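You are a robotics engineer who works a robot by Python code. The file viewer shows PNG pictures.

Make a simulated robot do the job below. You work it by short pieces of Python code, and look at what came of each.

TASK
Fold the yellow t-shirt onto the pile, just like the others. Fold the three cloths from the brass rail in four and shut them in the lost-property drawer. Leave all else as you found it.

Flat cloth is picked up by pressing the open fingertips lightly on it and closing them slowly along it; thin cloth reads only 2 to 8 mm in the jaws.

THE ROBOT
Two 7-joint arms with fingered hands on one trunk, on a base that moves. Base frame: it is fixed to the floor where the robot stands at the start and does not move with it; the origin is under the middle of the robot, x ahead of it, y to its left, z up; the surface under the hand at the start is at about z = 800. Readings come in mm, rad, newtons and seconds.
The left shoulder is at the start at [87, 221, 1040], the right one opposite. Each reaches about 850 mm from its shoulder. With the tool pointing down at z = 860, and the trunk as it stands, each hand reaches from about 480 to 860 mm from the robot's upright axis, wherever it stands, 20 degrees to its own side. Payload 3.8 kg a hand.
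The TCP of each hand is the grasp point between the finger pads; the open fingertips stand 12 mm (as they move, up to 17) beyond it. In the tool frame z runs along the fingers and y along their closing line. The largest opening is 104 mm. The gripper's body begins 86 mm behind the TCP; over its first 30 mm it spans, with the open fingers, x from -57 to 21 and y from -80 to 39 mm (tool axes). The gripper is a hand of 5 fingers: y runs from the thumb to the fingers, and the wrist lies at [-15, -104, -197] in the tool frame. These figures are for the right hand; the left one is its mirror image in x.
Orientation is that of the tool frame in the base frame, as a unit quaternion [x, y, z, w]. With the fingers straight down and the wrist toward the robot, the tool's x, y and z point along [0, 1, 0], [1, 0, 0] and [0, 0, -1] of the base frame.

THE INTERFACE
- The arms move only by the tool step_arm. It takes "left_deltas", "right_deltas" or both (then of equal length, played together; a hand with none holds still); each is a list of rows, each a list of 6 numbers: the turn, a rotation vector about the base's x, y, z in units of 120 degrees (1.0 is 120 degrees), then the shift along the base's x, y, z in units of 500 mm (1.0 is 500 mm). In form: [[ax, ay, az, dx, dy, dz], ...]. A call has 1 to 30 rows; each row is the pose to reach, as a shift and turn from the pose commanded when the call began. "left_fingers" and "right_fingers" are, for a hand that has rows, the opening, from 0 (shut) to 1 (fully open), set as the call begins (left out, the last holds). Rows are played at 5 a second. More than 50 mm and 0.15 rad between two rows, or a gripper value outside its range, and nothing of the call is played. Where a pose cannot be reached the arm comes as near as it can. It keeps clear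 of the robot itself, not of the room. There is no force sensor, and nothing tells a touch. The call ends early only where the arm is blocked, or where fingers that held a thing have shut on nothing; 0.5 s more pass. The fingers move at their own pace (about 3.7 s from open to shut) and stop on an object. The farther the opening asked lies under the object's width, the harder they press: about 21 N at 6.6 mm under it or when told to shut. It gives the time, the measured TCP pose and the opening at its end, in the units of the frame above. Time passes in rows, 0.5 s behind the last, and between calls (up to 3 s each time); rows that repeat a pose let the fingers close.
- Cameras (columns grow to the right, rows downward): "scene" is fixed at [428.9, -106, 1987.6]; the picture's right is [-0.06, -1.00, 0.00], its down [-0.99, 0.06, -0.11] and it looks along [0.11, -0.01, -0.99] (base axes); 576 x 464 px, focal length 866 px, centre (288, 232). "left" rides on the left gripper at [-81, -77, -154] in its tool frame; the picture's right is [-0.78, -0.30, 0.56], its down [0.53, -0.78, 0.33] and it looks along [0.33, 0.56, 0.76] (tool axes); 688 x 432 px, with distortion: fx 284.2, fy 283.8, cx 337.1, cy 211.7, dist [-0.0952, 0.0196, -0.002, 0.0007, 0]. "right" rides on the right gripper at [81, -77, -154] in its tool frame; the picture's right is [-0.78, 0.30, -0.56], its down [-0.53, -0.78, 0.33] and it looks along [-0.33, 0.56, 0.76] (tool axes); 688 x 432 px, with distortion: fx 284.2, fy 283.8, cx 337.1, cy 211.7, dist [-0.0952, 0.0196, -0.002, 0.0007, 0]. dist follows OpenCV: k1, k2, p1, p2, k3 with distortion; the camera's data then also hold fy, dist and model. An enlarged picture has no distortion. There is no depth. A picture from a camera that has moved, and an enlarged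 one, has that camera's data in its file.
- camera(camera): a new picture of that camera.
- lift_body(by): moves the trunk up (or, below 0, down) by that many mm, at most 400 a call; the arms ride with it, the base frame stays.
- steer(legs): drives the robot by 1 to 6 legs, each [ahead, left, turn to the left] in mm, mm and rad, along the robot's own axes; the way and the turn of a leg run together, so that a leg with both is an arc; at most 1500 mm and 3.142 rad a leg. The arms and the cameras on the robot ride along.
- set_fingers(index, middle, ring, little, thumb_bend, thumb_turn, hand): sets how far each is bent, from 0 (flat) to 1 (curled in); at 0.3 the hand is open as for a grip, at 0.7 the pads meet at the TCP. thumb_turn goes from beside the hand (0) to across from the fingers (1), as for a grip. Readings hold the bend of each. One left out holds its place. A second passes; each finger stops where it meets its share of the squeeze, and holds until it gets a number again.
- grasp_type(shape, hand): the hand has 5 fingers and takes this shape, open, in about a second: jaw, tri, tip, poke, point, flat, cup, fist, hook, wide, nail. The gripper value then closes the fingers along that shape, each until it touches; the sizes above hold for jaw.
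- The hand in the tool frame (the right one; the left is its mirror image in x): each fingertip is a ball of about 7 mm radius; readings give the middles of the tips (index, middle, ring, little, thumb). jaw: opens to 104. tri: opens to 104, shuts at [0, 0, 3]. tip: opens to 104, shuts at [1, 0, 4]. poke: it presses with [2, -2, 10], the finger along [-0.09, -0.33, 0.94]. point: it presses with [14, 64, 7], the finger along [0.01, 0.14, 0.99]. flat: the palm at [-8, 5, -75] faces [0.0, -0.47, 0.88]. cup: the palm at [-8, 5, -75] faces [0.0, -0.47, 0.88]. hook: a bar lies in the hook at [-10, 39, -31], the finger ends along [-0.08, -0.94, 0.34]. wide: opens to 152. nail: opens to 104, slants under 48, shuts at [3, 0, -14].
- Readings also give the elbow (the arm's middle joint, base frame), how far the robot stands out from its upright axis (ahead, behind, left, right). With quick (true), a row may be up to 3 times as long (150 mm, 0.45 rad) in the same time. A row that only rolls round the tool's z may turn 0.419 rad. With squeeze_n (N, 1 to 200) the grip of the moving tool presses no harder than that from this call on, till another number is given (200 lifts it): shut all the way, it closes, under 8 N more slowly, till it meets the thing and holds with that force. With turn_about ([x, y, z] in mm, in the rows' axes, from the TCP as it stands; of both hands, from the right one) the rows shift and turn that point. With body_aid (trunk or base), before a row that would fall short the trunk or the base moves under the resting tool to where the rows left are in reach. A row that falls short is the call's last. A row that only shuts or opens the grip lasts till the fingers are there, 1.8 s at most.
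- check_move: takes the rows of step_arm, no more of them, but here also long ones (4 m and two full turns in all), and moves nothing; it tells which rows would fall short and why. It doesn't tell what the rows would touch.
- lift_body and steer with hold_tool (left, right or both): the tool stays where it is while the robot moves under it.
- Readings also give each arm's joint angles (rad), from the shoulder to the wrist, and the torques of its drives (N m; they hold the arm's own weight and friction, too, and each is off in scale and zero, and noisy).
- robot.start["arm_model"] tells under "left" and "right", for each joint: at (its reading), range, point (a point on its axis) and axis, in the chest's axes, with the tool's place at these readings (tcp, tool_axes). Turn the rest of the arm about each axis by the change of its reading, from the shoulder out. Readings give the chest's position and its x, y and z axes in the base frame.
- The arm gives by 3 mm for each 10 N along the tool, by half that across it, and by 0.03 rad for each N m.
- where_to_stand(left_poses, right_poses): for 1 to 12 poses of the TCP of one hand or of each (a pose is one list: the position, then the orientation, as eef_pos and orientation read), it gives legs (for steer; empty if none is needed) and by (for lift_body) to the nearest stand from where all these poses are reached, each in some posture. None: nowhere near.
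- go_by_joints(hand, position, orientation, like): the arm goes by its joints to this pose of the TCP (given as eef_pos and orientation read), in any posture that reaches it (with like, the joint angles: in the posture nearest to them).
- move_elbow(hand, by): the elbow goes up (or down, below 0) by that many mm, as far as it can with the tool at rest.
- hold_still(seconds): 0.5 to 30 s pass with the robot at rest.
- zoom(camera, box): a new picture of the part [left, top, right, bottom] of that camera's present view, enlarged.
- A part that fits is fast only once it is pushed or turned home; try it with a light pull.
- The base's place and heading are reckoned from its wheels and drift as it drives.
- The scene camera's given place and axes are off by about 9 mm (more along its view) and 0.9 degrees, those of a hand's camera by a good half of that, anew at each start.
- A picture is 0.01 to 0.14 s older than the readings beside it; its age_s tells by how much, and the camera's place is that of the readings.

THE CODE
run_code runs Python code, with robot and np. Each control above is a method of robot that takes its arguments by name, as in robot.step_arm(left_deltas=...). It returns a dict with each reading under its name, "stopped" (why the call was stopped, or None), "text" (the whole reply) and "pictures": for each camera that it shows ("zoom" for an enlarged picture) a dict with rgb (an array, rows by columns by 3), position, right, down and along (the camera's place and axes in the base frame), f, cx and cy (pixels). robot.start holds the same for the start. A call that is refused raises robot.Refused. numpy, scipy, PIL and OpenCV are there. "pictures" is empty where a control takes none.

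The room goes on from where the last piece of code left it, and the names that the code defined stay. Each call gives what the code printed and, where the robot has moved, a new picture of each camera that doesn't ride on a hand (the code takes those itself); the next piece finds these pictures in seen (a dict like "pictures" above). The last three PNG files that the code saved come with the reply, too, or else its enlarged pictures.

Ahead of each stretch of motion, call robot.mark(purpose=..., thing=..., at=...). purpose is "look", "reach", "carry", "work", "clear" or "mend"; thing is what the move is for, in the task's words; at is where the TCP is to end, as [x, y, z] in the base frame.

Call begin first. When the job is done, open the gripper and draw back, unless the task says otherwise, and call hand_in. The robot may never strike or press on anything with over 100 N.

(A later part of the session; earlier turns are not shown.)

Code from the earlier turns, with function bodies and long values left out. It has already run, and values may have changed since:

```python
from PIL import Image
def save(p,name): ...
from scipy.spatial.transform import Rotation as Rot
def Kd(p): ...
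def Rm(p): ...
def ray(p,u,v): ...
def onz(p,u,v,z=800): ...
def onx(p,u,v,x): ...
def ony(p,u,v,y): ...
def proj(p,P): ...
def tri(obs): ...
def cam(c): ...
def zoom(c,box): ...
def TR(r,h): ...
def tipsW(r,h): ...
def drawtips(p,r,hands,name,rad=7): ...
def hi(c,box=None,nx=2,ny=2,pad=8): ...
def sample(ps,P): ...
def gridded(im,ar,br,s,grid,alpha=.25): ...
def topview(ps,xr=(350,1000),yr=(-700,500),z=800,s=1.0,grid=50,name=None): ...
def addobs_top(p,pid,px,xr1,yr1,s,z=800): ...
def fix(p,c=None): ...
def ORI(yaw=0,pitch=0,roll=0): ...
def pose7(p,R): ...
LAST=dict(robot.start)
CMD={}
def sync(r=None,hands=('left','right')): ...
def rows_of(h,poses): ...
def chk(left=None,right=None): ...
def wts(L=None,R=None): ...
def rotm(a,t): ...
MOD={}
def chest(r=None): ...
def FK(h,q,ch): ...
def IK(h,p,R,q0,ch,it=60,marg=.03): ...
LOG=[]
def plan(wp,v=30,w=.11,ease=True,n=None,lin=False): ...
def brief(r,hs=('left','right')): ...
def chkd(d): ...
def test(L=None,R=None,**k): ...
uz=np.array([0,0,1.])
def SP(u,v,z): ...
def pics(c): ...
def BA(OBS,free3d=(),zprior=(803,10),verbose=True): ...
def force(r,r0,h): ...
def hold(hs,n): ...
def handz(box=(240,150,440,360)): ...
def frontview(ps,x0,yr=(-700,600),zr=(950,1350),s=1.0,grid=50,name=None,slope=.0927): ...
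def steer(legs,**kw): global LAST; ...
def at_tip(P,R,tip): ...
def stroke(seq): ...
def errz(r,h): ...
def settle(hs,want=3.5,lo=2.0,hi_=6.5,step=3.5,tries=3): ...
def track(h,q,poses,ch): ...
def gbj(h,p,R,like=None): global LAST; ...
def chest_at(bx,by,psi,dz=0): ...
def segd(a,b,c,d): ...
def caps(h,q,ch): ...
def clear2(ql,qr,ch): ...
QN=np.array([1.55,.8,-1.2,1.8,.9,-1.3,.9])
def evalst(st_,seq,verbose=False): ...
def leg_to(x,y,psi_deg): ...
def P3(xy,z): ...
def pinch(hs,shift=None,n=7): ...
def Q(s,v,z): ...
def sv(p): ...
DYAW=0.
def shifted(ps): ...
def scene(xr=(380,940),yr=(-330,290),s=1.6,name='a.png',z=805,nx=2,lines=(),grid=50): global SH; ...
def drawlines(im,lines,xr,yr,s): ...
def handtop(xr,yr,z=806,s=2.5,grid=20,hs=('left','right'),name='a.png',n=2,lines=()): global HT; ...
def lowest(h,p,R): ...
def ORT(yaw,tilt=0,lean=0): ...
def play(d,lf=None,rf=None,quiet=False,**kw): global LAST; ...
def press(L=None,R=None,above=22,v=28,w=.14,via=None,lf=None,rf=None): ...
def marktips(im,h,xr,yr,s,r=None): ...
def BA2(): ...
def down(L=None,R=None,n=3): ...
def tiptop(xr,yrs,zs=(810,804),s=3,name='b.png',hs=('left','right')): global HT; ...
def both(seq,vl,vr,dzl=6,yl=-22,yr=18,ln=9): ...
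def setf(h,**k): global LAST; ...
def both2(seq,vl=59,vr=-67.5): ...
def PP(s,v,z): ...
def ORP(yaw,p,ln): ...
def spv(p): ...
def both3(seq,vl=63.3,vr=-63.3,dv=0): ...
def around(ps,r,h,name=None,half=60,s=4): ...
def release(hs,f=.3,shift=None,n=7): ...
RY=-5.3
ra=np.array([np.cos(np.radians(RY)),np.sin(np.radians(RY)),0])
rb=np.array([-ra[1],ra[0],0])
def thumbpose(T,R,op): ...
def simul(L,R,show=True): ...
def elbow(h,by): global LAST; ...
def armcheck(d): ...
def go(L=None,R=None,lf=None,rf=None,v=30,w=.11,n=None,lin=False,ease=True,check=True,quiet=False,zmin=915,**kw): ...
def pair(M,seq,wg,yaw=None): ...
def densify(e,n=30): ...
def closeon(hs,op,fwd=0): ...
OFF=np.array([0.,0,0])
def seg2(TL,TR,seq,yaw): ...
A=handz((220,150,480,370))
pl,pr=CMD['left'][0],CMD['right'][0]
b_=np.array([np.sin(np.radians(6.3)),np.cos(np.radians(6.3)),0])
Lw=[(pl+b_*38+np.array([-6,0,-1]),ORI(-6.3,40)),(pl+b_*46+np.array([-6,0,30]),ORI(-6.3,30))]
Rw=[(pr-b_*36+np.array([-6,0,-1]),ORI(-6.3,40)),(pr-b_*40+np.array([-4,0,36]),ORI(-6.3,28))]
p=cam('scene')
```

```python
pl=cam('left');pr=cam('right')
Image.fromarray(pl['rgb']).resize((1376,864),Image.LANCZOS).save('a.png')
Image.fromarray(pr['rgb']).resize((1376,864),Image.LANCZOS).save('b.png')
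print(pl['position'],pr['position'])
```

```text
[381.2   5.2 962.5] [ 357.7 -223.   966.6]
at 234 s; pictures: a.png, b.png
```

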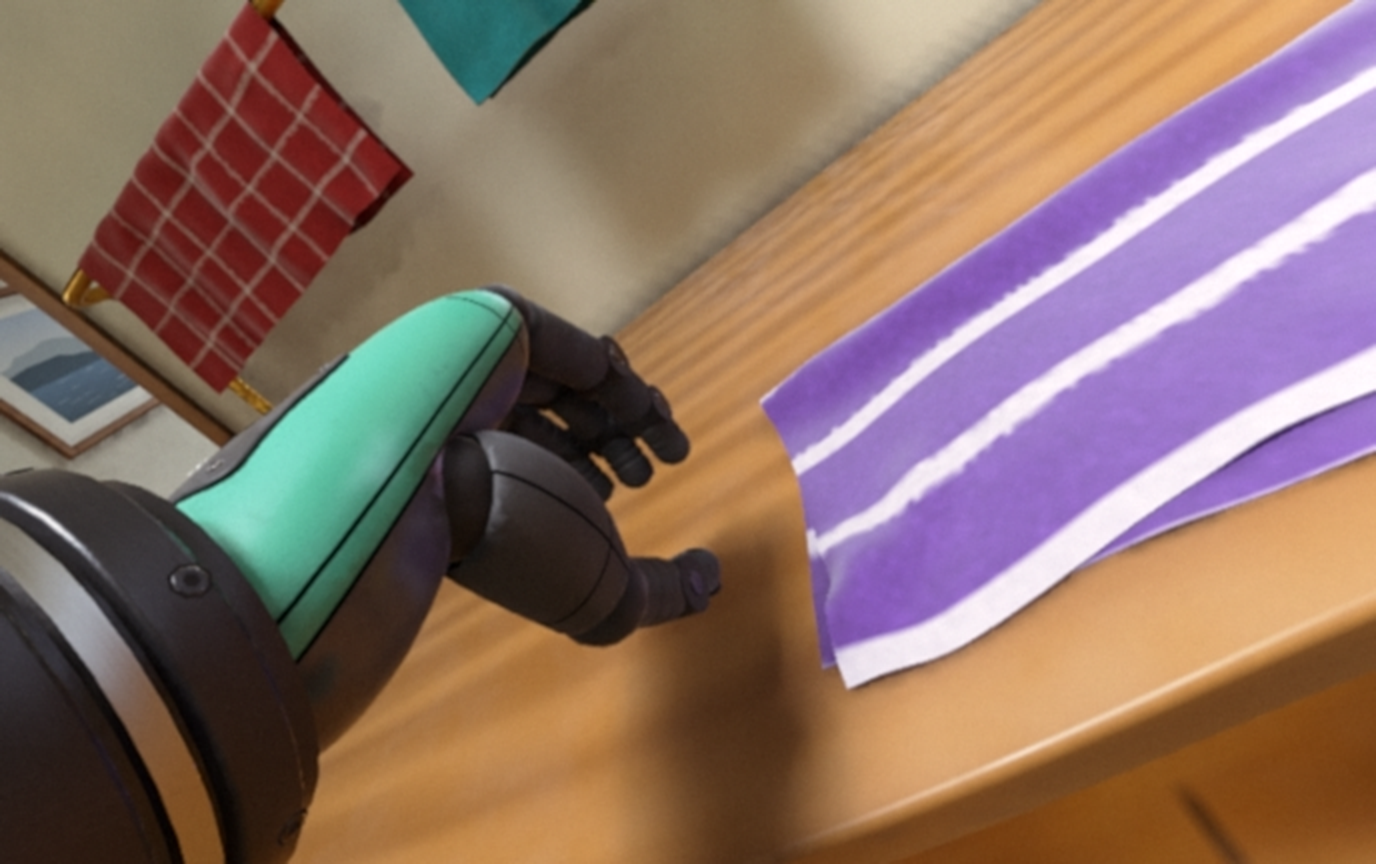

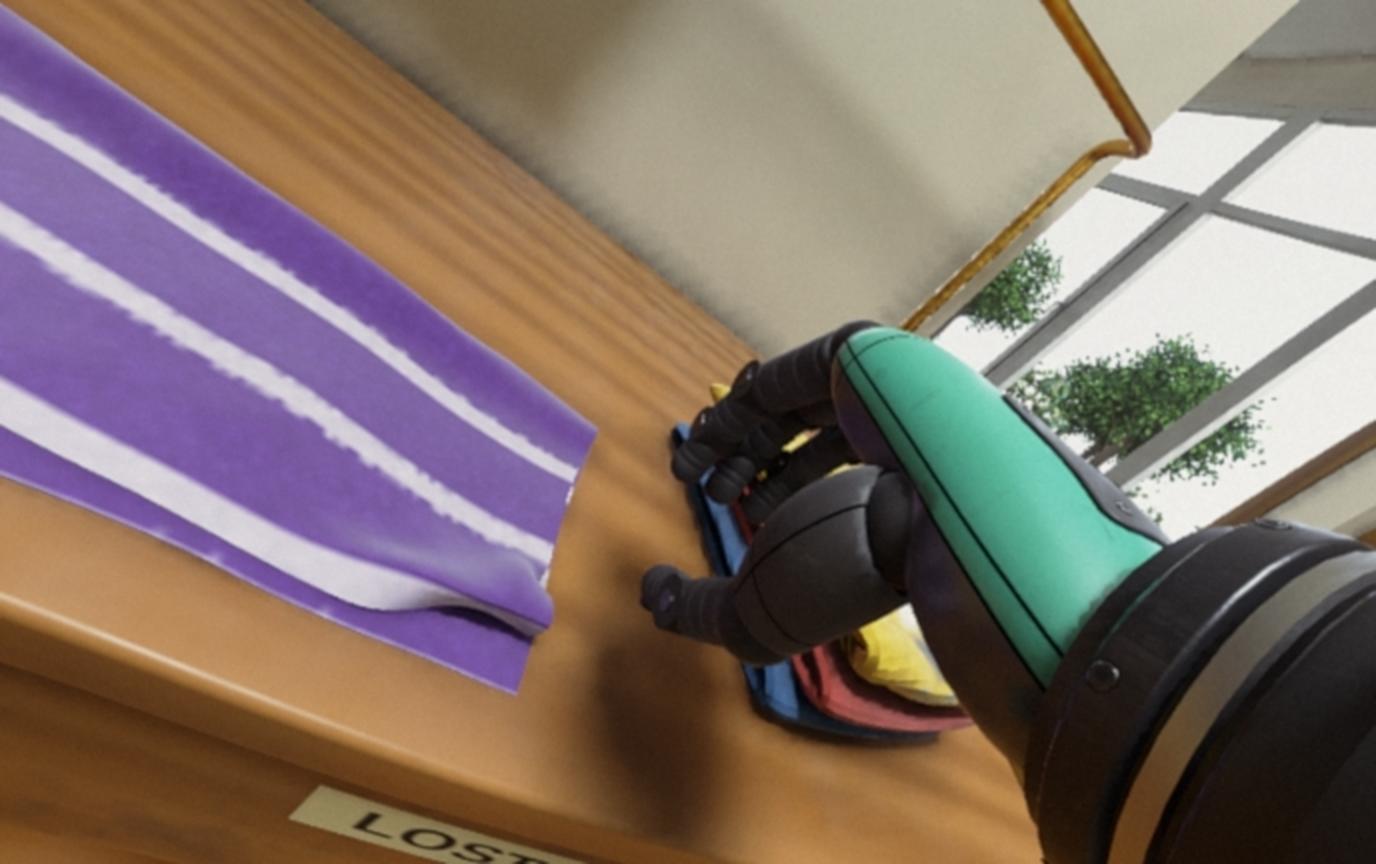

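```python
print(QN, MOD['right'][1].round(2), ra, rb)
H0=np.array([385.,-389,690])
def hookpose(B,pitch=55,yaw=RY):
    R=ORI(yaw,pitch);return (np.array(B,float)-R.apply([-10,39,-31]),R)
def evR(st,seq,dz=0):
    ch=chest_at(*st,dz);q=np.array(LAST['right_joint angles']);out=[]
    for p,R in seq:
        q,e,a=IK('right',p,R,q,ch);out.append((round(e+a*200),q.round(2),FK('right',q,ch)[2][3].round()))
    return out
def mid(C,yaw,z,far='left',st=140,lean=0,tilt=0,toe=0):
    a=np.array([np.cos(np.radians(yaw)),np.sin(np.radians(yaw)),0]);s=1 if far=='left' else -1
    Rz=Rot.from_euler('z',yaw,degrees=True)
    return ((P3(C,z+3)+a*s*st/2,Rz*ORT(-90+toe,tilt,lean)),(P3(C,z-3)-a*s*st/2,Rz*ORT(90-toe,tilt,lean)))
for st in [(-130,20,-25),(-100,40,-25),(-160,-20,-20),(-200,-100,-15),(-250,-150,-5.3)]:
    print(st)
    for o in evR(st,[hookpose(H0-ra*s) for s in (60,0,100,200,300)]): print('  ',o)
    for far in ('left','right'):
        print('  ',far,evalst(st,[mid((565,-137),-6.3,900,far),mid((565,-137),-6.3,812,far),mid((565,-137),-6.3,1010,far),mid((290,-430),-5.3,1000,far),mid((290,-430),-5.3,820,far),mid((305,-280),-5.3,660,far)]))
```

```text
[ 1.55  0.8  -1.2   1.8   0.9  -1.3   0.9 ] [[-1.15  2.97]
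 [-0.4   2.57]
 [-2.57  2.57]
 [ 0.03  2.51]
 [-2.86  2.86]
 [-2.01  2.01]
 [-3.    3.  ]] [ 0.9957247  -0.09237059  0.        ] [0.09237059 0.9957247  0.        ]
(-130, 20, -25)
   (0, array([ 0.94,  0.92, -1.56,  1.59, -1.47, -0.87,  2.56]), array([-125., -460.,  883.]))
   (0, array([ 1.01,  0.77, -1.54,  1.4 , -1.46, -0.78,  2.6 ]), array([ -83., -444.,  871.]))
   (0, array([ 0.88,  1.01, -1.58,  1.7 , -1.5 , -0.92,  2.55]), array([-150., -466.,  893.]))
   (0, array([ 0.76,  1.21, -1.65,  1.88, -1.61, -1.09,  2.56]), array([-203., -475.,  923.]))
   (0, array([ 0.62,  1.35, -1.75,  1.96, -1.75, -1.29,  2.6 ]), array([-239., -476.,  951.]))
   left [(40, 23, 31, 105), (37, 22, 32, 117), (57, 43, 32, 89), (24, 0, 42, 72), (4, 0, 38, 106), (0, 0, 37, 191)]
   right [(0, 157, -73, 107), (0, 157, -70, 114), (0, 173, -68, 92), (0, 4, -19, 101), (0, 0, 29, 136), (0, 0, 29, 178)]
(-100, 40, -25)
   (0, array([ 0.92,  1.01, -1.58,  1.63, -1.52, -0.89,  2.62]), array([-116., -449.,  897.]))
   (0, array([ 0.99,  0.87, -1.55,  1.46, -1.5 , -0.81,  2.65]), array([ -76., -436.,  881.]))
   (0, array([ 0.87,  1.1 , -1.6 ,  1.72, -1.55, -0.96,  2.62]), array([-140., -453.,  908.]))
   (0, array([ 0.74,  1.28, -1.68,  1.88, -1.67, -1.14,  2.64]), array([-187., -459.,  939.]))
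   (0, array([ 0.6 ,  1.4 , -1.78,  1.93, -1.8 , -1.35,  2.68]), array([-218., -457.,  966.]))
   left [(20, 0, 30, 124), (19, 0, 31, 136), (38, 14, 28, 87), (32, 0, 50, 71), (12, 0, 42, 106), (0, 0, 37, 184)]
   right [(0, 130, -52, 111), (0, 129, -56, 130), (0, 145, -62, 92), (0, 0, -6, 89), (0, 0, 29, 126), (0, 0, 29, 167)]
(-160, -20, -20)
   (0, array([ 0.94,  0.91, -1.59,  1.63, -1.34, -0.95,  2.44]), array([-110., -495.,  881.]))
   (0, array([ 1.01,  0.77, -1.56,  1.43, -1.33, -0.86,  2.49]), array([ -71., -477.,  870.]))
   (0, array([ 0.89,  0.99, -1.61,  1.73, -1.38, -1.01,  2.43]), array([-134., -504.,  889.]))
   (0, array([ 0.76,  1.16, -1.69,  1.92, -1.5 , -1.18,  2.44]), array([-183., -516.,  912.]))
   (0, array([ 0.62,  1.28, -1.79,  2.  , -1.66, -1.37,  2.46]), array([-219., -519.,  934.]))
   left [(72, 32, 25, 100), (71, 31, 25, 123), (90, 50, 24, 87), (30, 0, 43, 72), (11, 0, 40, 106), (0, 0, 37, 185)]
   right [(0, 166, -77, 108), (0, 168, -75, 124), (0, 180, -66, 95), (0, 0, 6, 104), (0, 0, 29, 138), (0, 0, 29, 182)]
(-200, -100, -15)
   (0, array([ 0.96,  0.79, -1.62,  1.63, -1.19, -1.06,  2.27]), array([ -86., -549.,  864.]))
   (0, array([ 1.03,  0.67, -1.59,  1.43, -1.16, -0.96,  2.32]), array([ -52., -528.,  859.]))
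   (0, array([ 0.91,  0.86, -1.64,  1.74, -1.22, -1.13,  2.25]), array([-107., -559.,  868.]))
   (0, array([ 0.78,  1.  , -1.73,  1.94, -1.35, -1.3 ,  2.23]), array([-154., -576.,  879.]))
   (0, array([ 0.63,  1.1 , -1.84,  2.04, -1.53, -1.48,  2.23]), array([-192., -583.,  889.]))
   left [(111, 57, 11, 106), (108, 57, 13, 119), (126, 75, 12, 88), (15, 0, 35, 73), (0, 0, 36, 116), (0, 0, 37, 190)]
   right [(0, 196, -71, 120), (0, 189, -74, 119), (0, 203, -57, 95), (0, 0, 29, 127), (0, 0, 29, 158), (0, 0, 29, 194)]
(-250, -150, -5.3)
   (0, array([ 0.97,  0.79, -1.61,  1.6 , -1.07, -1.18,  2.23]), array([ -59., -573.,  865.]))
   (0, array([ 1.04,  0.68, -1.58,  1.4 , -1.04, -1.06,  2.28]), array([ -32., -550.,  863.]))
   (0, array([ 0.92,  0.84, -1.64,  1.72, -1.1 , -1.25,  2.2 ]), array([ -76., -584.,  867.]))
   (0, array([ 0.79,  0.95, -1.72,  1.93, -1.23, -1.44,  2.16]), array([-115., -602.,  869.]))
   (0, array([ 0.64,  0.99, -1.83,  2.03, -1.4 , -1.63,  2.13]), array([-148., -608.,  867.]))
   left [(187, 75, -37, 116), (185, 74, -42, 126), (201, 92, -35, 96), (61, 0, 29, 74), (47, 0, 40, 106), (3, 0, 36, 130)]
   right [(51, 206, -55, 122), (49, 206, -59, 131), (73, 225, -40, 115), (0, 0, 29, 94), (0, 0, 29, 134), (0, 0, 29, 197)]
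at 234 s; pictures: none, as the robot has not moved
```

```python
robot.mark(purpose='reach',thing='lost-property drawer handle',at=[392,-380,642])
steer([leg_to(-130,10,-25)])
PR=fix(pics('right'));PL=fix(pics('left'));PS=fix(pics('scene'))
Image.fromarray(PR['rgb']).resize((1376,864),Image.LANCZOS).save('a.png')
Image.fromarray(PL['rgb']).resize((1376,864),Image.LANCZOS).save('b.png')
print(PR['position'],PL['position'])
```

```text
steer None [-128.6, 13.0, -0.422] [435.8, -25.6, 866.7] [264.9, -378.3, 867.5] [570.0, 320.0, 560.0, 560.0]
[ 171.64618841 -236.81718898  966.9974563 ] [270.84927259 -34.04249858 957.09286053]
at 236 s; pictures: scene, a.png, b.png
```

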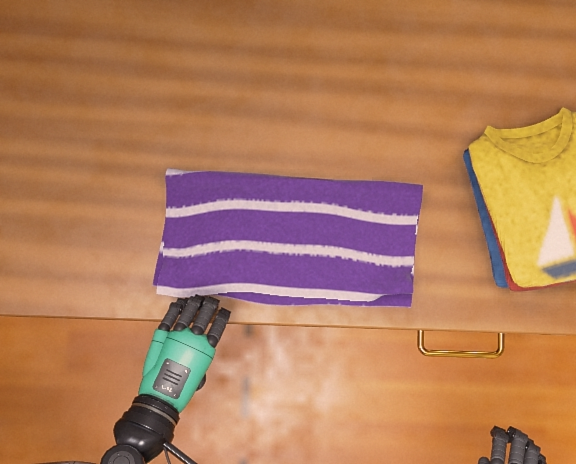

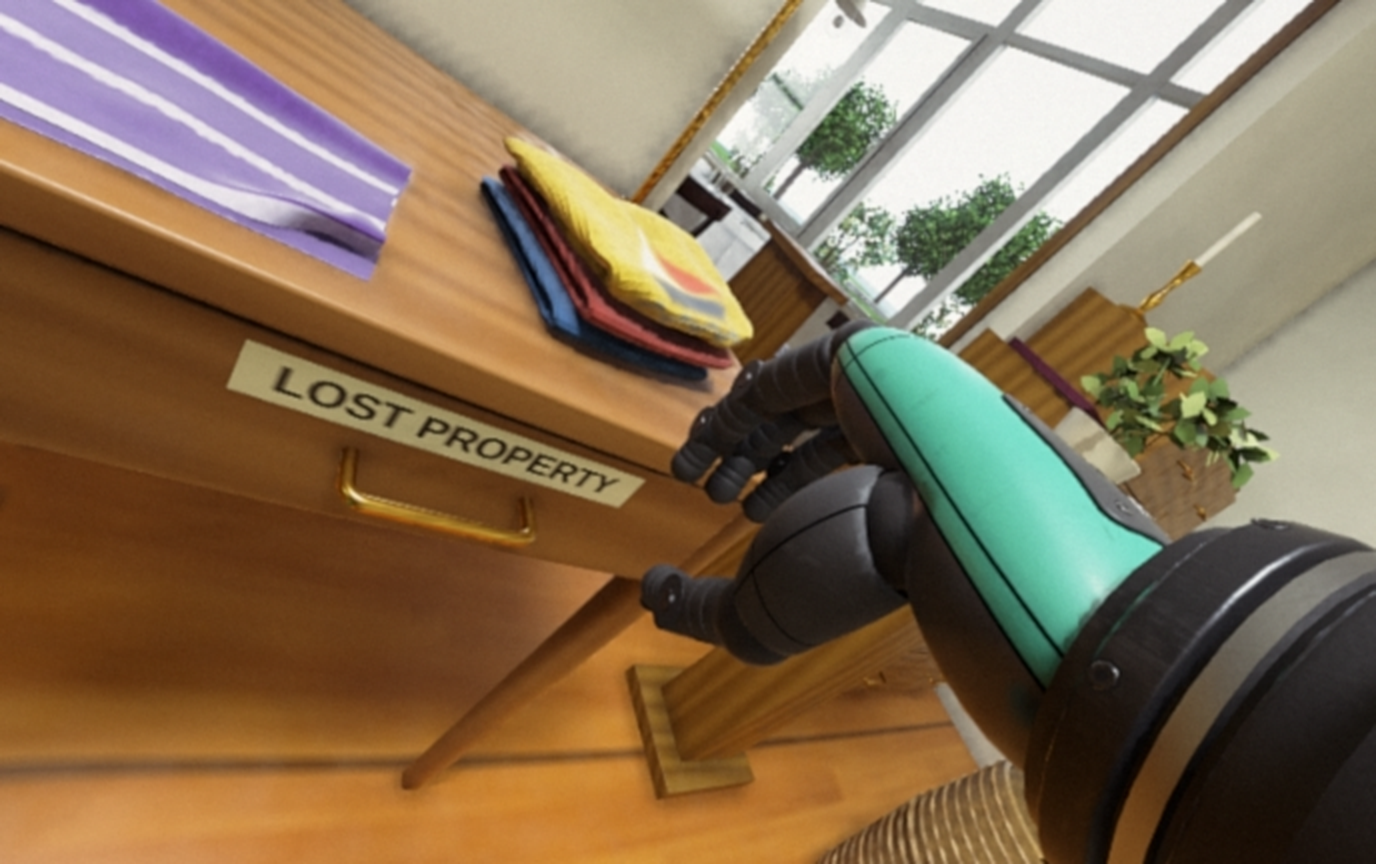

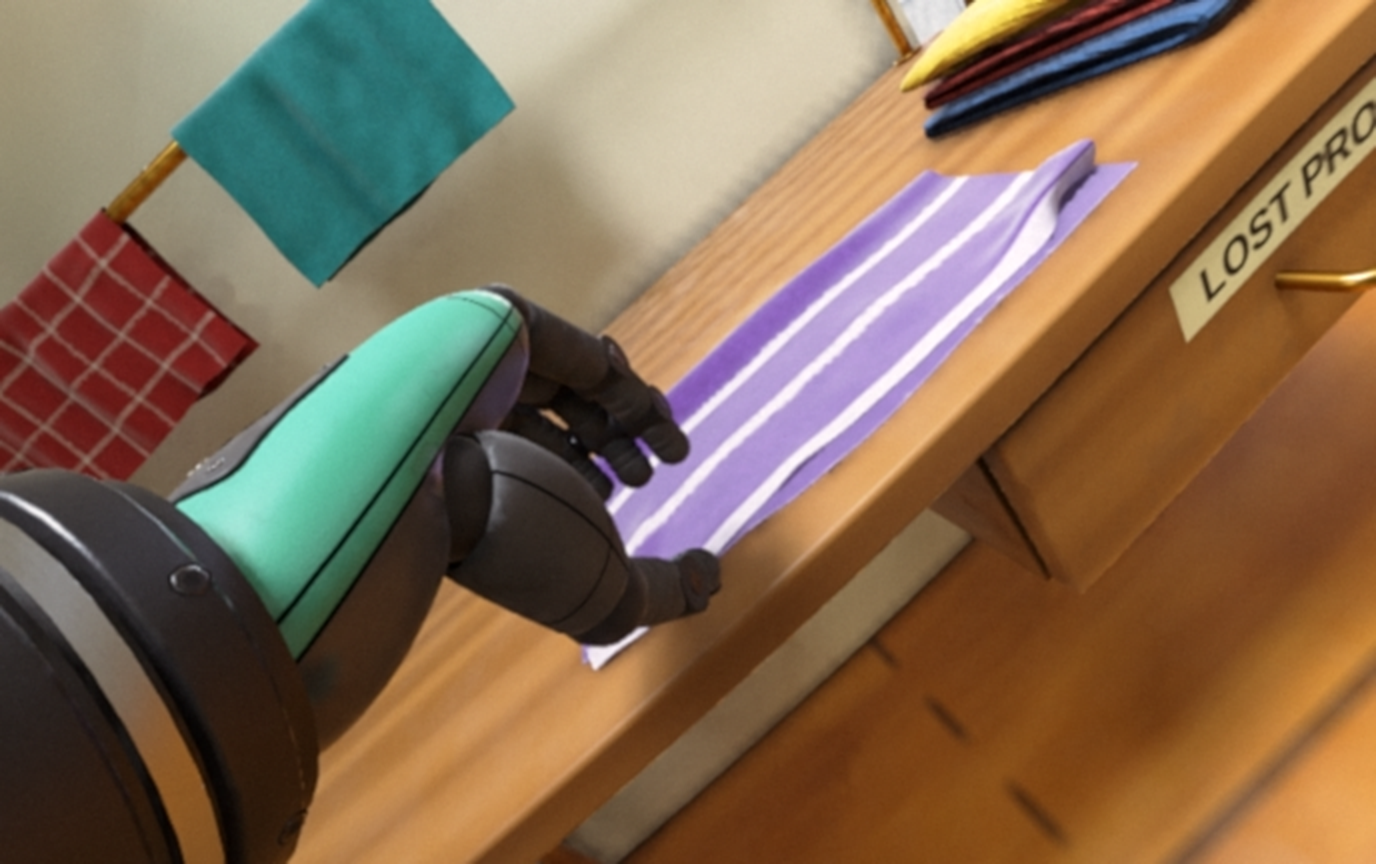

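```python
def Z(c,box):
    z=zoom(c,box);z['cam']=c;return fix(z)
ZR=Z('right',(100,160,340,310));ZL=Z('left',(470,30,688,310));ZS=Z('scene',(400,300,520,390))
for z,n in ((ZR,'a.png'),(ZL,'b.png'),(ZS,'c.png')):
    Image.fromarray(z['rgb']).save(n);print(z['rgb'].shape)
```

```text
(433, 688, 3)
(433, 688, 3)
(464, 576, 3)
at 236 s; pictures: a.png, b.png, c.png
```

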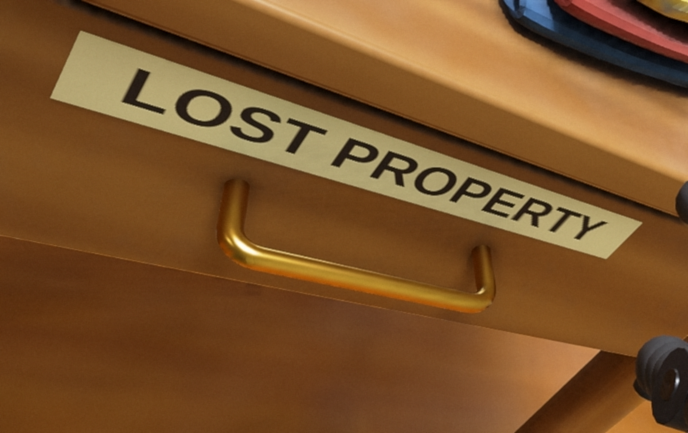

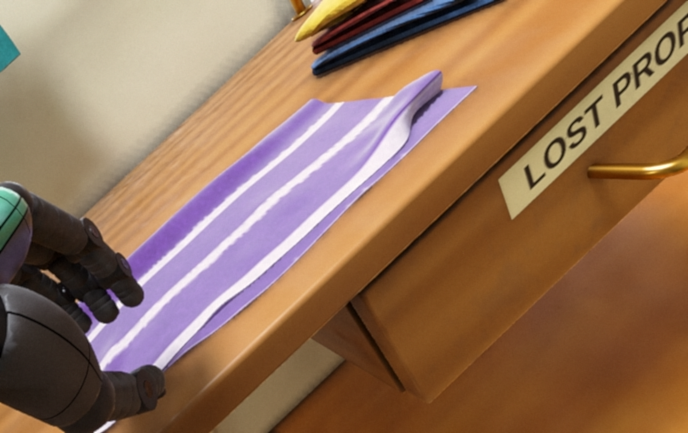

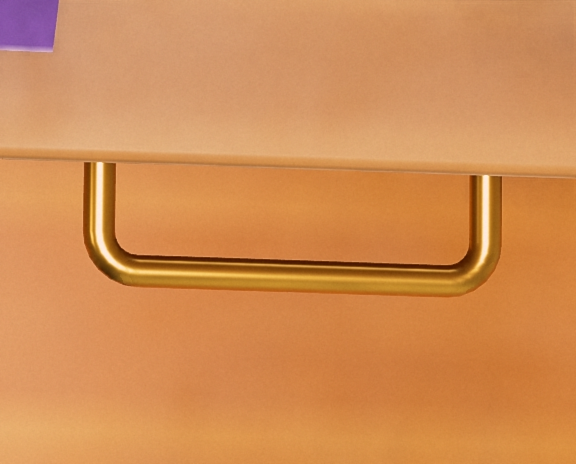

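```python
print('label TL',tri([(ZR,80,30),(ZL,499,181)]))
print('label BL',tri([(ZR,50,97),(ZL,512,220)]))
print('post base',tri([(ZR,237,186),(ZL,591,172)]))
print('bar left corner',tri([(ZR,232,244),(ZS,106,264)]),tri([(ZR,232,244),(ZL,672,168)]))
print('bar right corner',tri([(ZR,485,299),(ZS,478,275)]))
print('cloth corner',tri([(ZL,476,86),(ZS,54,51)]),tri([(ZL,476,86),(PR,372/2,279/2)]),onz(ZS,54,51,802))
print(DYAW,OFF)
def onplane(p,u,v,P0,n):
    r=ray(p,u,v);o=np.array(p['position'],float);return o+r*np.dot(np.array(P0)-o,n)/np.dot(r,n)
P0=tri([(ZR,50,97),(ZL,512,220)])[0]
for nm,p,u,v in [('BL front',ZL,429,403),('TL front',ZL,366,291),('label TR',ZR,642,222),('label BR',ZR,607,258),('post R',ZR,481,249),('post L',ZR,237,186),('bottom',ZR,300,295),('bottom2',ZR,600,350)]:
    print(nm,onplane(p,u,v,P0,ra).round())
```

```text
label TL (array([ 434.65568942, -254.75095503,  758.45984275]), [2.547421533126848, 2.547421533126963])
label BL (array([ 434.62233173, -254.52825387,  725.05914521]), [2.944353439340479, 2.9443534393403237])
post base (array([ 431.61478464, -324.9774104 ,  703.31551069]), [3.2053511071552383, 3.2053511071551872])
bar left corner (array([ 400.19340961, -326.51428648,  697.38883939]), [1.9016173066140434, 1.9016173066141158]) (array([ 395.64881122, -322.82559781,  707.36911876]), [3.062535766475255, 3.0625357664753134])
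bar right corner (array([ 391.15938231, -443.19302837,  697.1543565 ]), [0.35587718867680257, 0.35587718867674706])
cloth corner (array([ 463.45534038, -299.90777034,  801.80491573]), [0.19890928689459278, 0.1989092868947839]) (array([ 462.15276718, -298.86489925,  800.15200069]), [2.258165829506283, 2.2581658295064595]) [ 463.29422447 -300.00144782  802.        ]
0.0 [0. 0. 0.]
BL front [ 445. -144.  648.]
TL front [ 445. -147.  769.]
label TR [ 411. -510.  757.]
label BR [ 411. -510.  724.]
post R [ 417. -441.  705.]
post L [ 428. -324.  702.]
bottom [ 423. -376.  640.]
bottom2 [ 406. -564.  645.]
at 236 s; pictures: none, as the robot has not moved
```

```python
print(onz(ZS,290,277,700),onz(ZS,290,277,705),tri([(ZS,290,277),(ZR,370,286)]))
robot.mark(purpose='reach',thing='lost-property drawer handle',at=[398,-368,652])
r=robot.grasp_type(shape='hook',hand='right');LAST=r;LOG.append(r['text'])
print(r['right_fingertips'],r['right_bend'],r['right_gripper_width'],r['right_eef_pos'])
p=cam('right');Image.fromarray(p['rgb']).resize((1376,864),Image.LANCZOS).save('a.png')
```

```text
[ 393.23471565 -384.56770353  700.        ] [ 393.38135036 -383.51136309  705.        ] (array([ 393.19388565, -385.75963874,  691.92821629]), [0.5380074530664686, 0.5380074530664734])
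[[7.5, 34.6, -14.2], [-10.1, 39.2, -8.1], [-28.1, 33.6, -14.2], [-46.8, 24.7, -28.0], [50.1, 48.5, -41.9]] [0.57, 0.48, 0.56, 0.64, 0.34, 0.12] 40.0 [265.6, -378.7, 866.6]
at 238 s; pictures: scene, a.png
```

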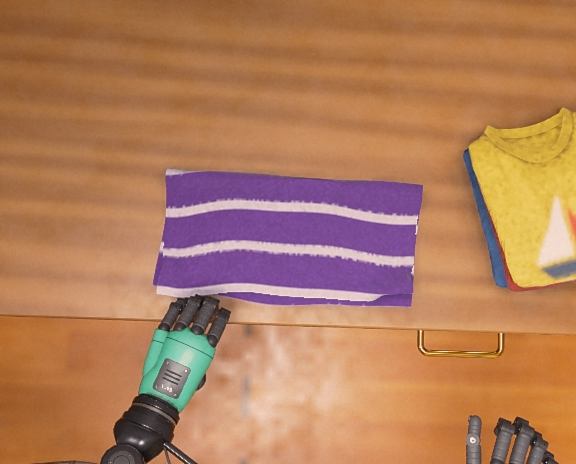

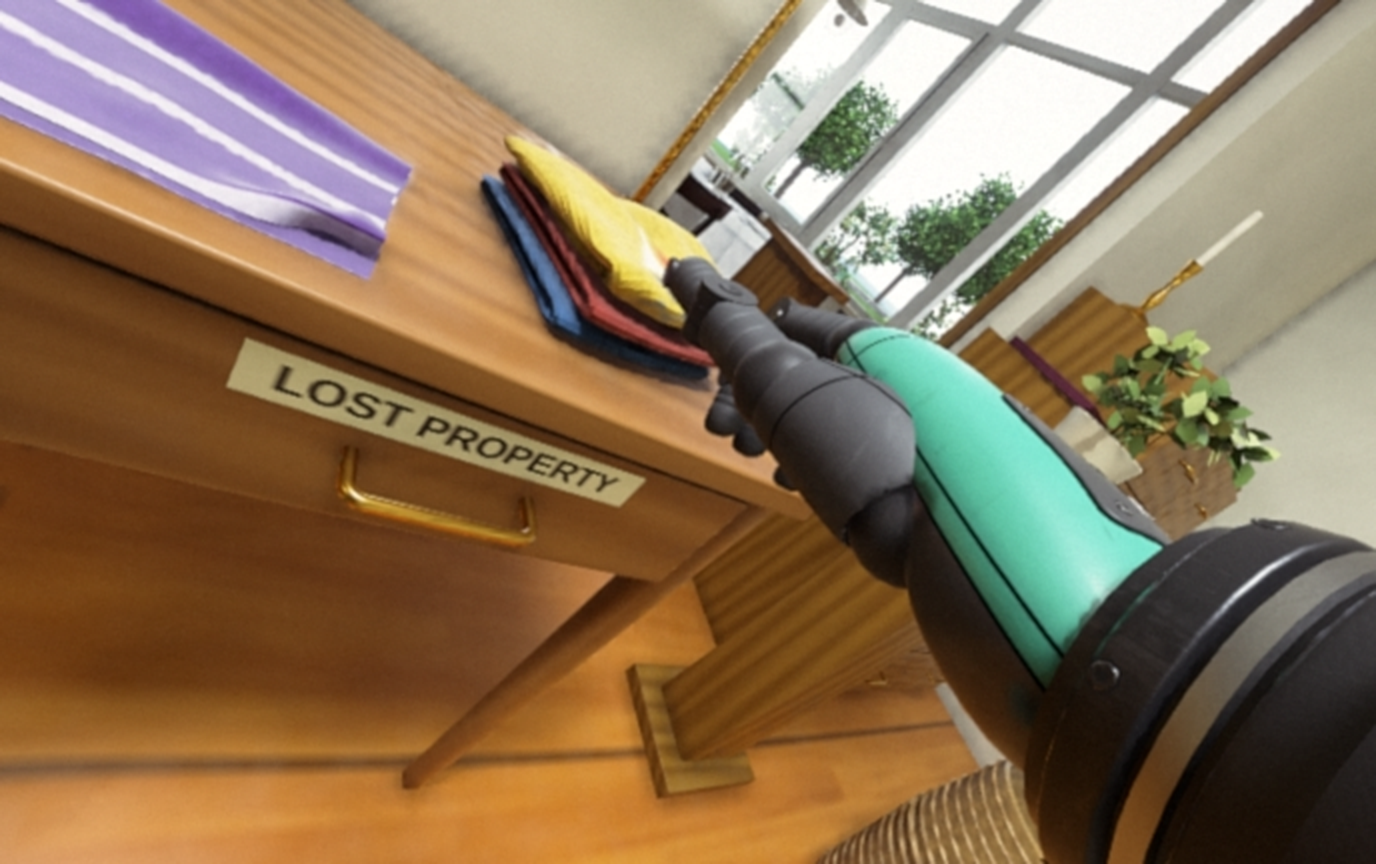

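```python
H0=np.array([393.2,-384.5,700])
def hookpose(B,pitch=68,yaw=RY):
    R=ORI(yaw,pitch);return (np.array(B,float)-R.apply([-19,39,-31]),R)
sync(hands=('right',))
pre=hookpose(H0+uz*34)
test(R=[hookpose(H0+uz*55-ra*40,60),pre,hookpose(H0),hookpose(H0-ra*300)])
for o in evR((-128.6,13,-24.2),[hookpose(H0-ra*s) for s in (60,0,100,200,300)]): print('  ',o)
```

```text
21 rows: every row is in reach
   (0, array([ 0.93,  0.78, -1.61,  1.42, -1.61, -1.12,  2.66]), array([ -91., -446.,  859.]))
   (0, array([ 1.  ,  0.63, -1.59,  1.21, -1.61, -1.04,  2.74]), array([ -49., -424.,  851.]))
   (0, array([ 0.88,  0.87, -1.62,  1.53, -1.63, -1.17,  2.63]), array([-117., -455.,  866.]))
   (0, array([ 0.75,  1.06, -1.69,  1.73, -1.72, -1.33,  2.6 ]), array([-171., -470.,  889.]))
   (0, array([ 0.62,  1.19, -1.77,  1.82, -1.84, -1.52,  2.59]), array([-210., -474.,  911.]))
at 238 s; pictures: scene
```

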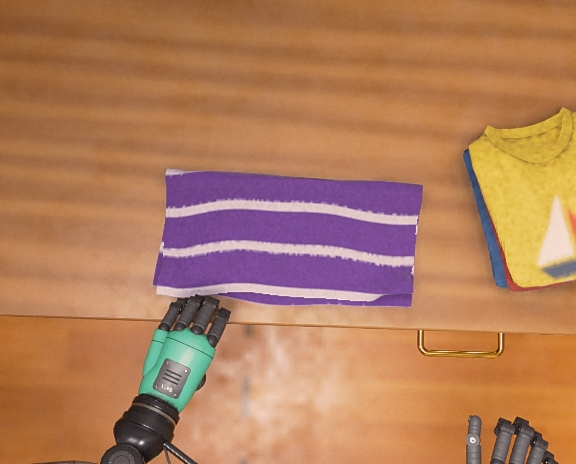

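```python
robot.mark(purpose='reach',thing='lost-property drawer handle',at=[float(v) for v in hookpose(H0)[0].round()])
setf('right',little=.55)
r=go(R=[hookpose(H0+uz*55-ra*45,60),pre])
print(tipsW(r,'right').round(), r['right_joint angles'],r['right_elbow'])
R0=r
ZR=Z('right',(200,120,460,330));ZS=Z('scene',(400,300,520,390))
Image.fromarray(ZR['rgb']).save('a.png');Image.fromarray(ZS['rgb']).save('b.png')
```

```text
[0.59, 0.52, 0.58, 0.72, 0.76, 0.13] [[9.6, 33.8, -17.1], [-10.1, 36.3, -9.6], [-28.0, 31.2, -14.9], [-45.1, 9.6, -21.8], [50.6, 48.1, -42.3]] None
t=241.6
 right [ 408.7 -366.6  687.1] err [-0.3  0.3  0.9] rot 0.006 w 35.3
[[ 406. -357.  725.]
 [ 412. -377.  726.]
 [ 404. -394.  722.]
 [ 404. -415.  718.]
 [ 392. -314.  747.]] [1.038, 0.705, -1.588, 1.365, -1.541, -1.016, 2.642] [-57.9, -445.0, 867.0]
at 242 s; pictures: scene, a.png, b.png
```

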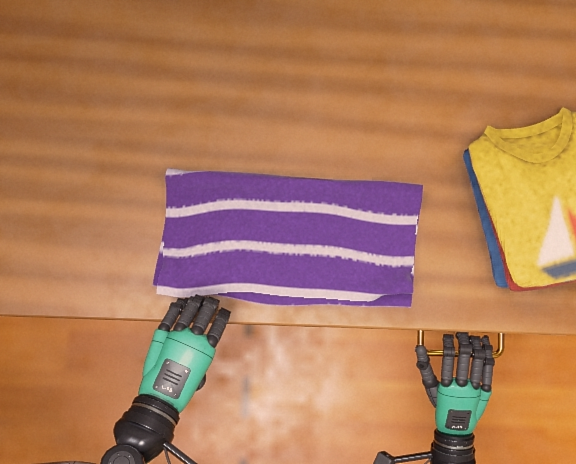

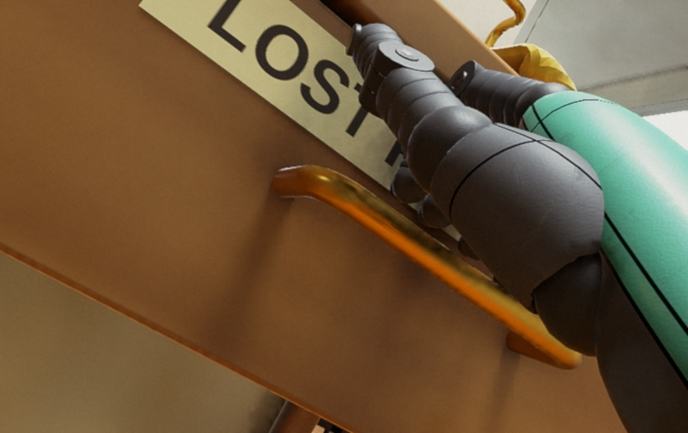

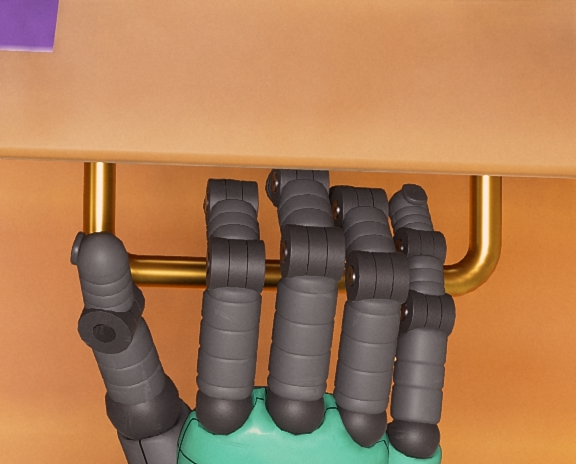

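```python
print(tri([(ZR,325,184),(ZS,106,264)]), onplane(ZR,283,183,P0,ra), onplane(ZR,139,7,P0,ra), onplane(ZR,440,258,H0,ra))
print(LAST['right_fingertips'])
```

```text
(array([ 400.02169241, -326.9120618 ,  707.28818199]), [0.16948257774520298, 0.16948257774532563]) [ 428.1196487  -324.62504854  705.59638865] [ 434.53442638 -255.47584479  727.66648252] [ 394.18780305 -373.85180645  707.98664503]
[[9.6, 33.8, -17.1], [-10.0, 37.2, -10.6], [-28.0, 31.2, -14.9], [-48.5, 28.2, -11.4], [50.6, 48.1, -42.3]]
at 242 s; pictures: none, as the robot has not moved
```

```python
p0,Rh=CMD['right']
G=p0+ra*2.5+rb*5-uz*28
robot.mark(purpose='work',thing='pull the lost-property drawer open',at=[float(v) for v in (G-ra*170).round()])
d={'right':[(p0+ra*2.5+rb*3-uz*5,Rh),(p0+ra*2.5+rb*5-uz*17,Rh),(G+uz*2,Rh),(G-ra*2,Rh)]+[(G-ra*s,Rh) for s in (6,12,22,36,54,74,96,118,138,155,166,170)]}
print(chkd(d))
r=play(d)
print(force(r,R0,'right').round(1),r['right_fingertips'],r['right_joint angles'])
PL=fix(pics('left'));Image.fromarray(PL['rgb']).resize((1376,864),Image.LANCZOS).save('b.png')
```

```text
every row is in reach
t=245.1
 right [ 250.3 -348.4  665.3] err [ 7.6 -2.   7.1] rot 0.027 w 35.2
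[31.8 -4.4  8.4] [[9.6, 33.8, -17.1], [-10.0, 37.2, -10.6], [-28.2, 32.0, -15.4], [-51.4, 35.0, -13.4], [50.6, 48.1, -42.3]] [0.84, 1.019, -1.682, 1.731, -1.669, -1.239, 2.564]
at 245 s; pictures: scene, b.png
```

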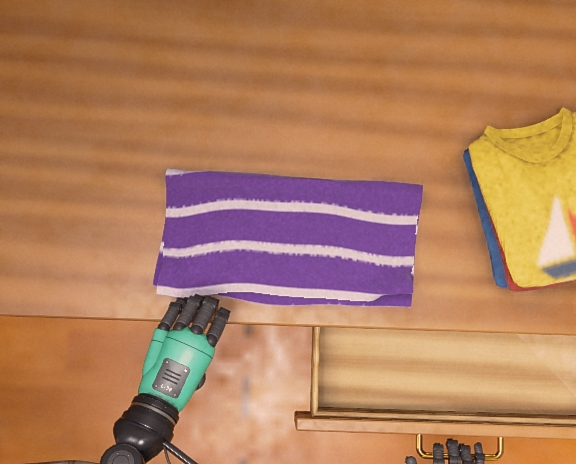

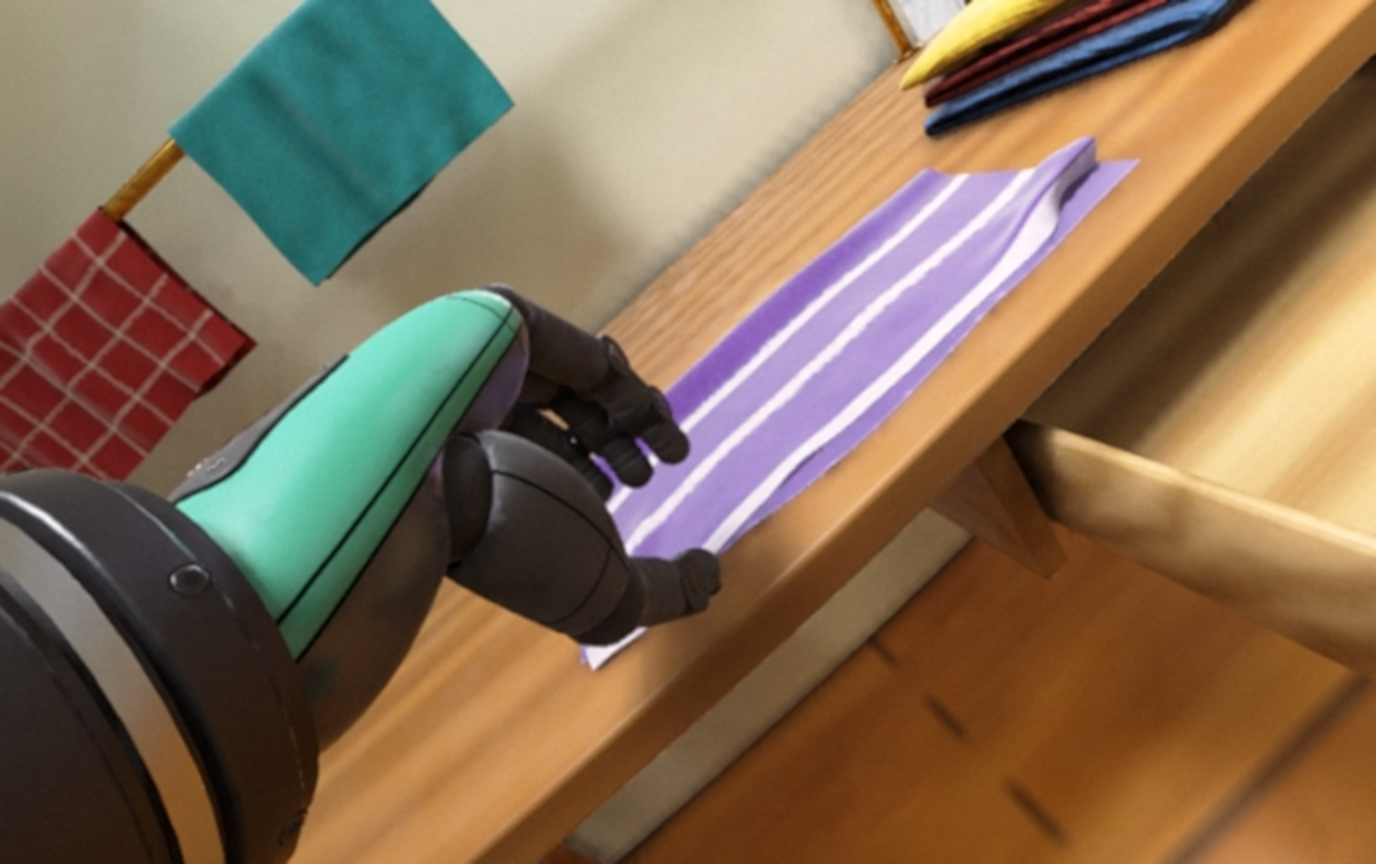

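```python
robot.mark(purpose='work',thing='pull the lost-property drawer open',at=[float(v) for v in (G-ra*280).round()])
x0=np.array(LAST['right_eef_pos'])
r=play({'right':[(G-ra*175+uz*1,Rh),(G-ra*178+uz*2,Rh)]})
mv=-(np.array(r['right_eef_pos'])-x0)@ra
print('moved',mv,force(r,R0,'right').round(1))
```

```text
t=245.9
 right [ 241.4 -347.6  665.7] err [ 6.7 -1.9  5.5] rot 0.026 w 35.2
moved 8.93584628380003 [30.3 -4.3  8. ]
at 246 s; pictures: scene
```

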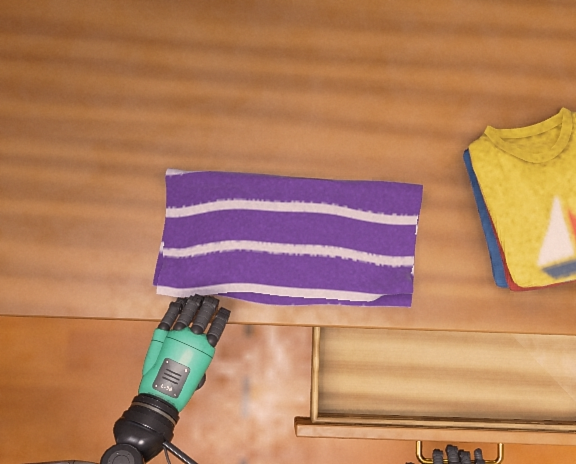

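```python
def pullto(ss):
    r=play({'right':[(G-ra*s+uz*3,Rh) for s in ss]},quiet=True)
    e=(np.array(r['right_eef_pos'])-CMD['right'][0])@ra;F=force(r,R0,'right')
    print(ss[-1],'lag',round(e,1),'F',F.round(),r['right_fingertips'][:4]);return e
for ss in ([186,196,206,215,222],[231,238],[247,254],[262,269],[277,284],[291,296]):
    if pullto(ss)>10: break
ZS=Z('scene',(280,300,576,464));Image.fromarray(ZS['rgb']).save('a.png')
```

```text
222 lag 6.5 F [33. -5.  6.] [[9.6, 33.8, -17.1], [-10.0, 37.2, -10.6], [-28.2, 32.0, -15.4], [-52.0, 35.2, -12.4]]
238 lag 7.2 F [34. -6.  8.] [[8.7, 33.5, -15.7], [-10.0, 37.2, -10.6], [-28.2, 32.0, -15.4], [-52.0, 35.2, -12.4]]
254 lag 6.8 F [36. -6.  5.] [[8.7, 33.5, -15.7], [-10.0, 37.2, -10.6], [-28.2, 32.0, -15.4], [-52.0, 35.2, -12.4]]
269 lag 7.6 F [37. -7.  6.] [[8.7, 33.5, -15.7], [-10.0, 37.2, -10.6], [-28.2, 32.0, -15.4], [-52.0, 35.2, -12.4]]
284 lag 6.8 F [38. -8.  7.] [[8.7, 33.5, -15.7], [-10.0, 37.2, -10.6], [-28.2, 32.0, -15.4], [-52.0, 35.2, -12.4]]
296 lag 7.7 F [40. -8.  6.] [[8.7, 33.5, -15.7], [-10.0, 37.2, -10.6], [-28.2, 32.0, -15.4], [-53.3, 34.7, -13.5]]
at 251 s; pictures: scene, a.png
```

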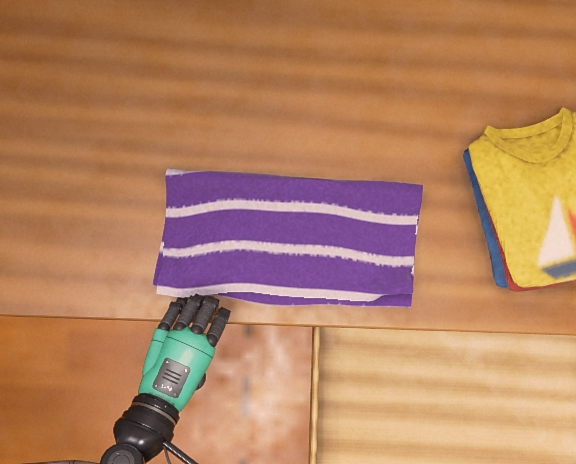

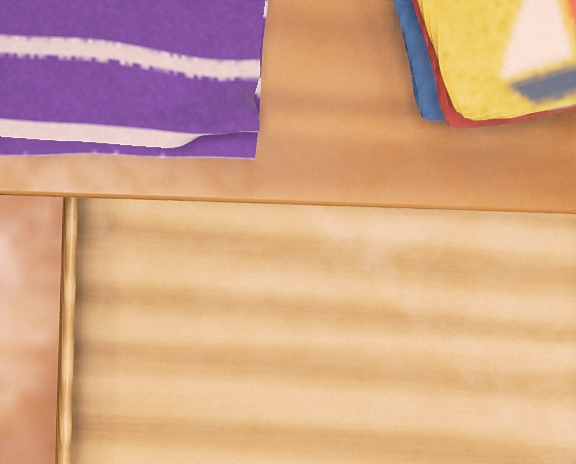

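```python
DC=np.array([445.,-144])-286*ra[:2];print(DC)
PRr=fix(pics('right'));Image.fromarray(PRr['rgb']).resize((1376,864),Image.LANCZOS).save('b.png')
def D(u,v): # drawer coordinates: u from the table edge toward the robot, v from the drawer's middle to the left
    return np.array([420.7,-384.])-u*ra[:2]+v*rb[:2]
print(D(0,0),D(254,0),D(145,100),D(145,-100))
res=[]
for bx in (-100,-70,-40,-10,20):
  for by in (0,40,80,120):
    dist=np.linalg.norm(DC-[bx,by])
    if dist<245: continue
    for psi in (-10,-20,-30):
        o=evalst((bx,by,psi),[mid((565,-137),-6.3,900),mid((565,-137),-6.3,812),mid((565,-137),-6.3,1010)])
        res.append((max(max(a[:2]) for a in o),min(a[2] for a in o),min(a[3] for a in o),round(dist),bx,by,psi))
for x in sorted(res)[:16]: print(x)
scene(xr=(400,740),yr=(-380,120),s=2.4,grid=20)
```

```text
[ 160.22273632 -117.58201199]
[ 420.7 -384. ] [ 167.78592666 -360.53787079] [ 285.55697751 -271.033795  ] [ 267.08286002 -470.17873464]
(0, 36, 114, 276, 20, 120, -20)
(0, 36, 115, 261, -10, 80, -20)
(0, 36, 120, 255, -40, 40, -30)
(0, 36, 150, 261, -10, 80, -30)
(0, 36, 177, 276, 20, 120, -30)
(0, 37, 124, 281, -40, 80, -30)
(0, 37, 155, 292, -10, 120, -30)
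(3, 37, 71, 259, -70, 0, -30)
(5, 35, 116, 311, -40, 120, -30)
(5, 37, 78, 279, -70, 40, -30)
(7, 34, 102, 255, -40, 40, -20)
(11, 36, 86, 303, -70, 80, -30)
(19, 29, 143, 259, -70, 0, -20)
(20, 31, 107, 292, -10, 120, -20)
(26, 29, 120, 281, -40, 80, -20)
(28, 33, 91, 331, -70, 120, -30)
at 251 s; pictures: b.png, a.png
```

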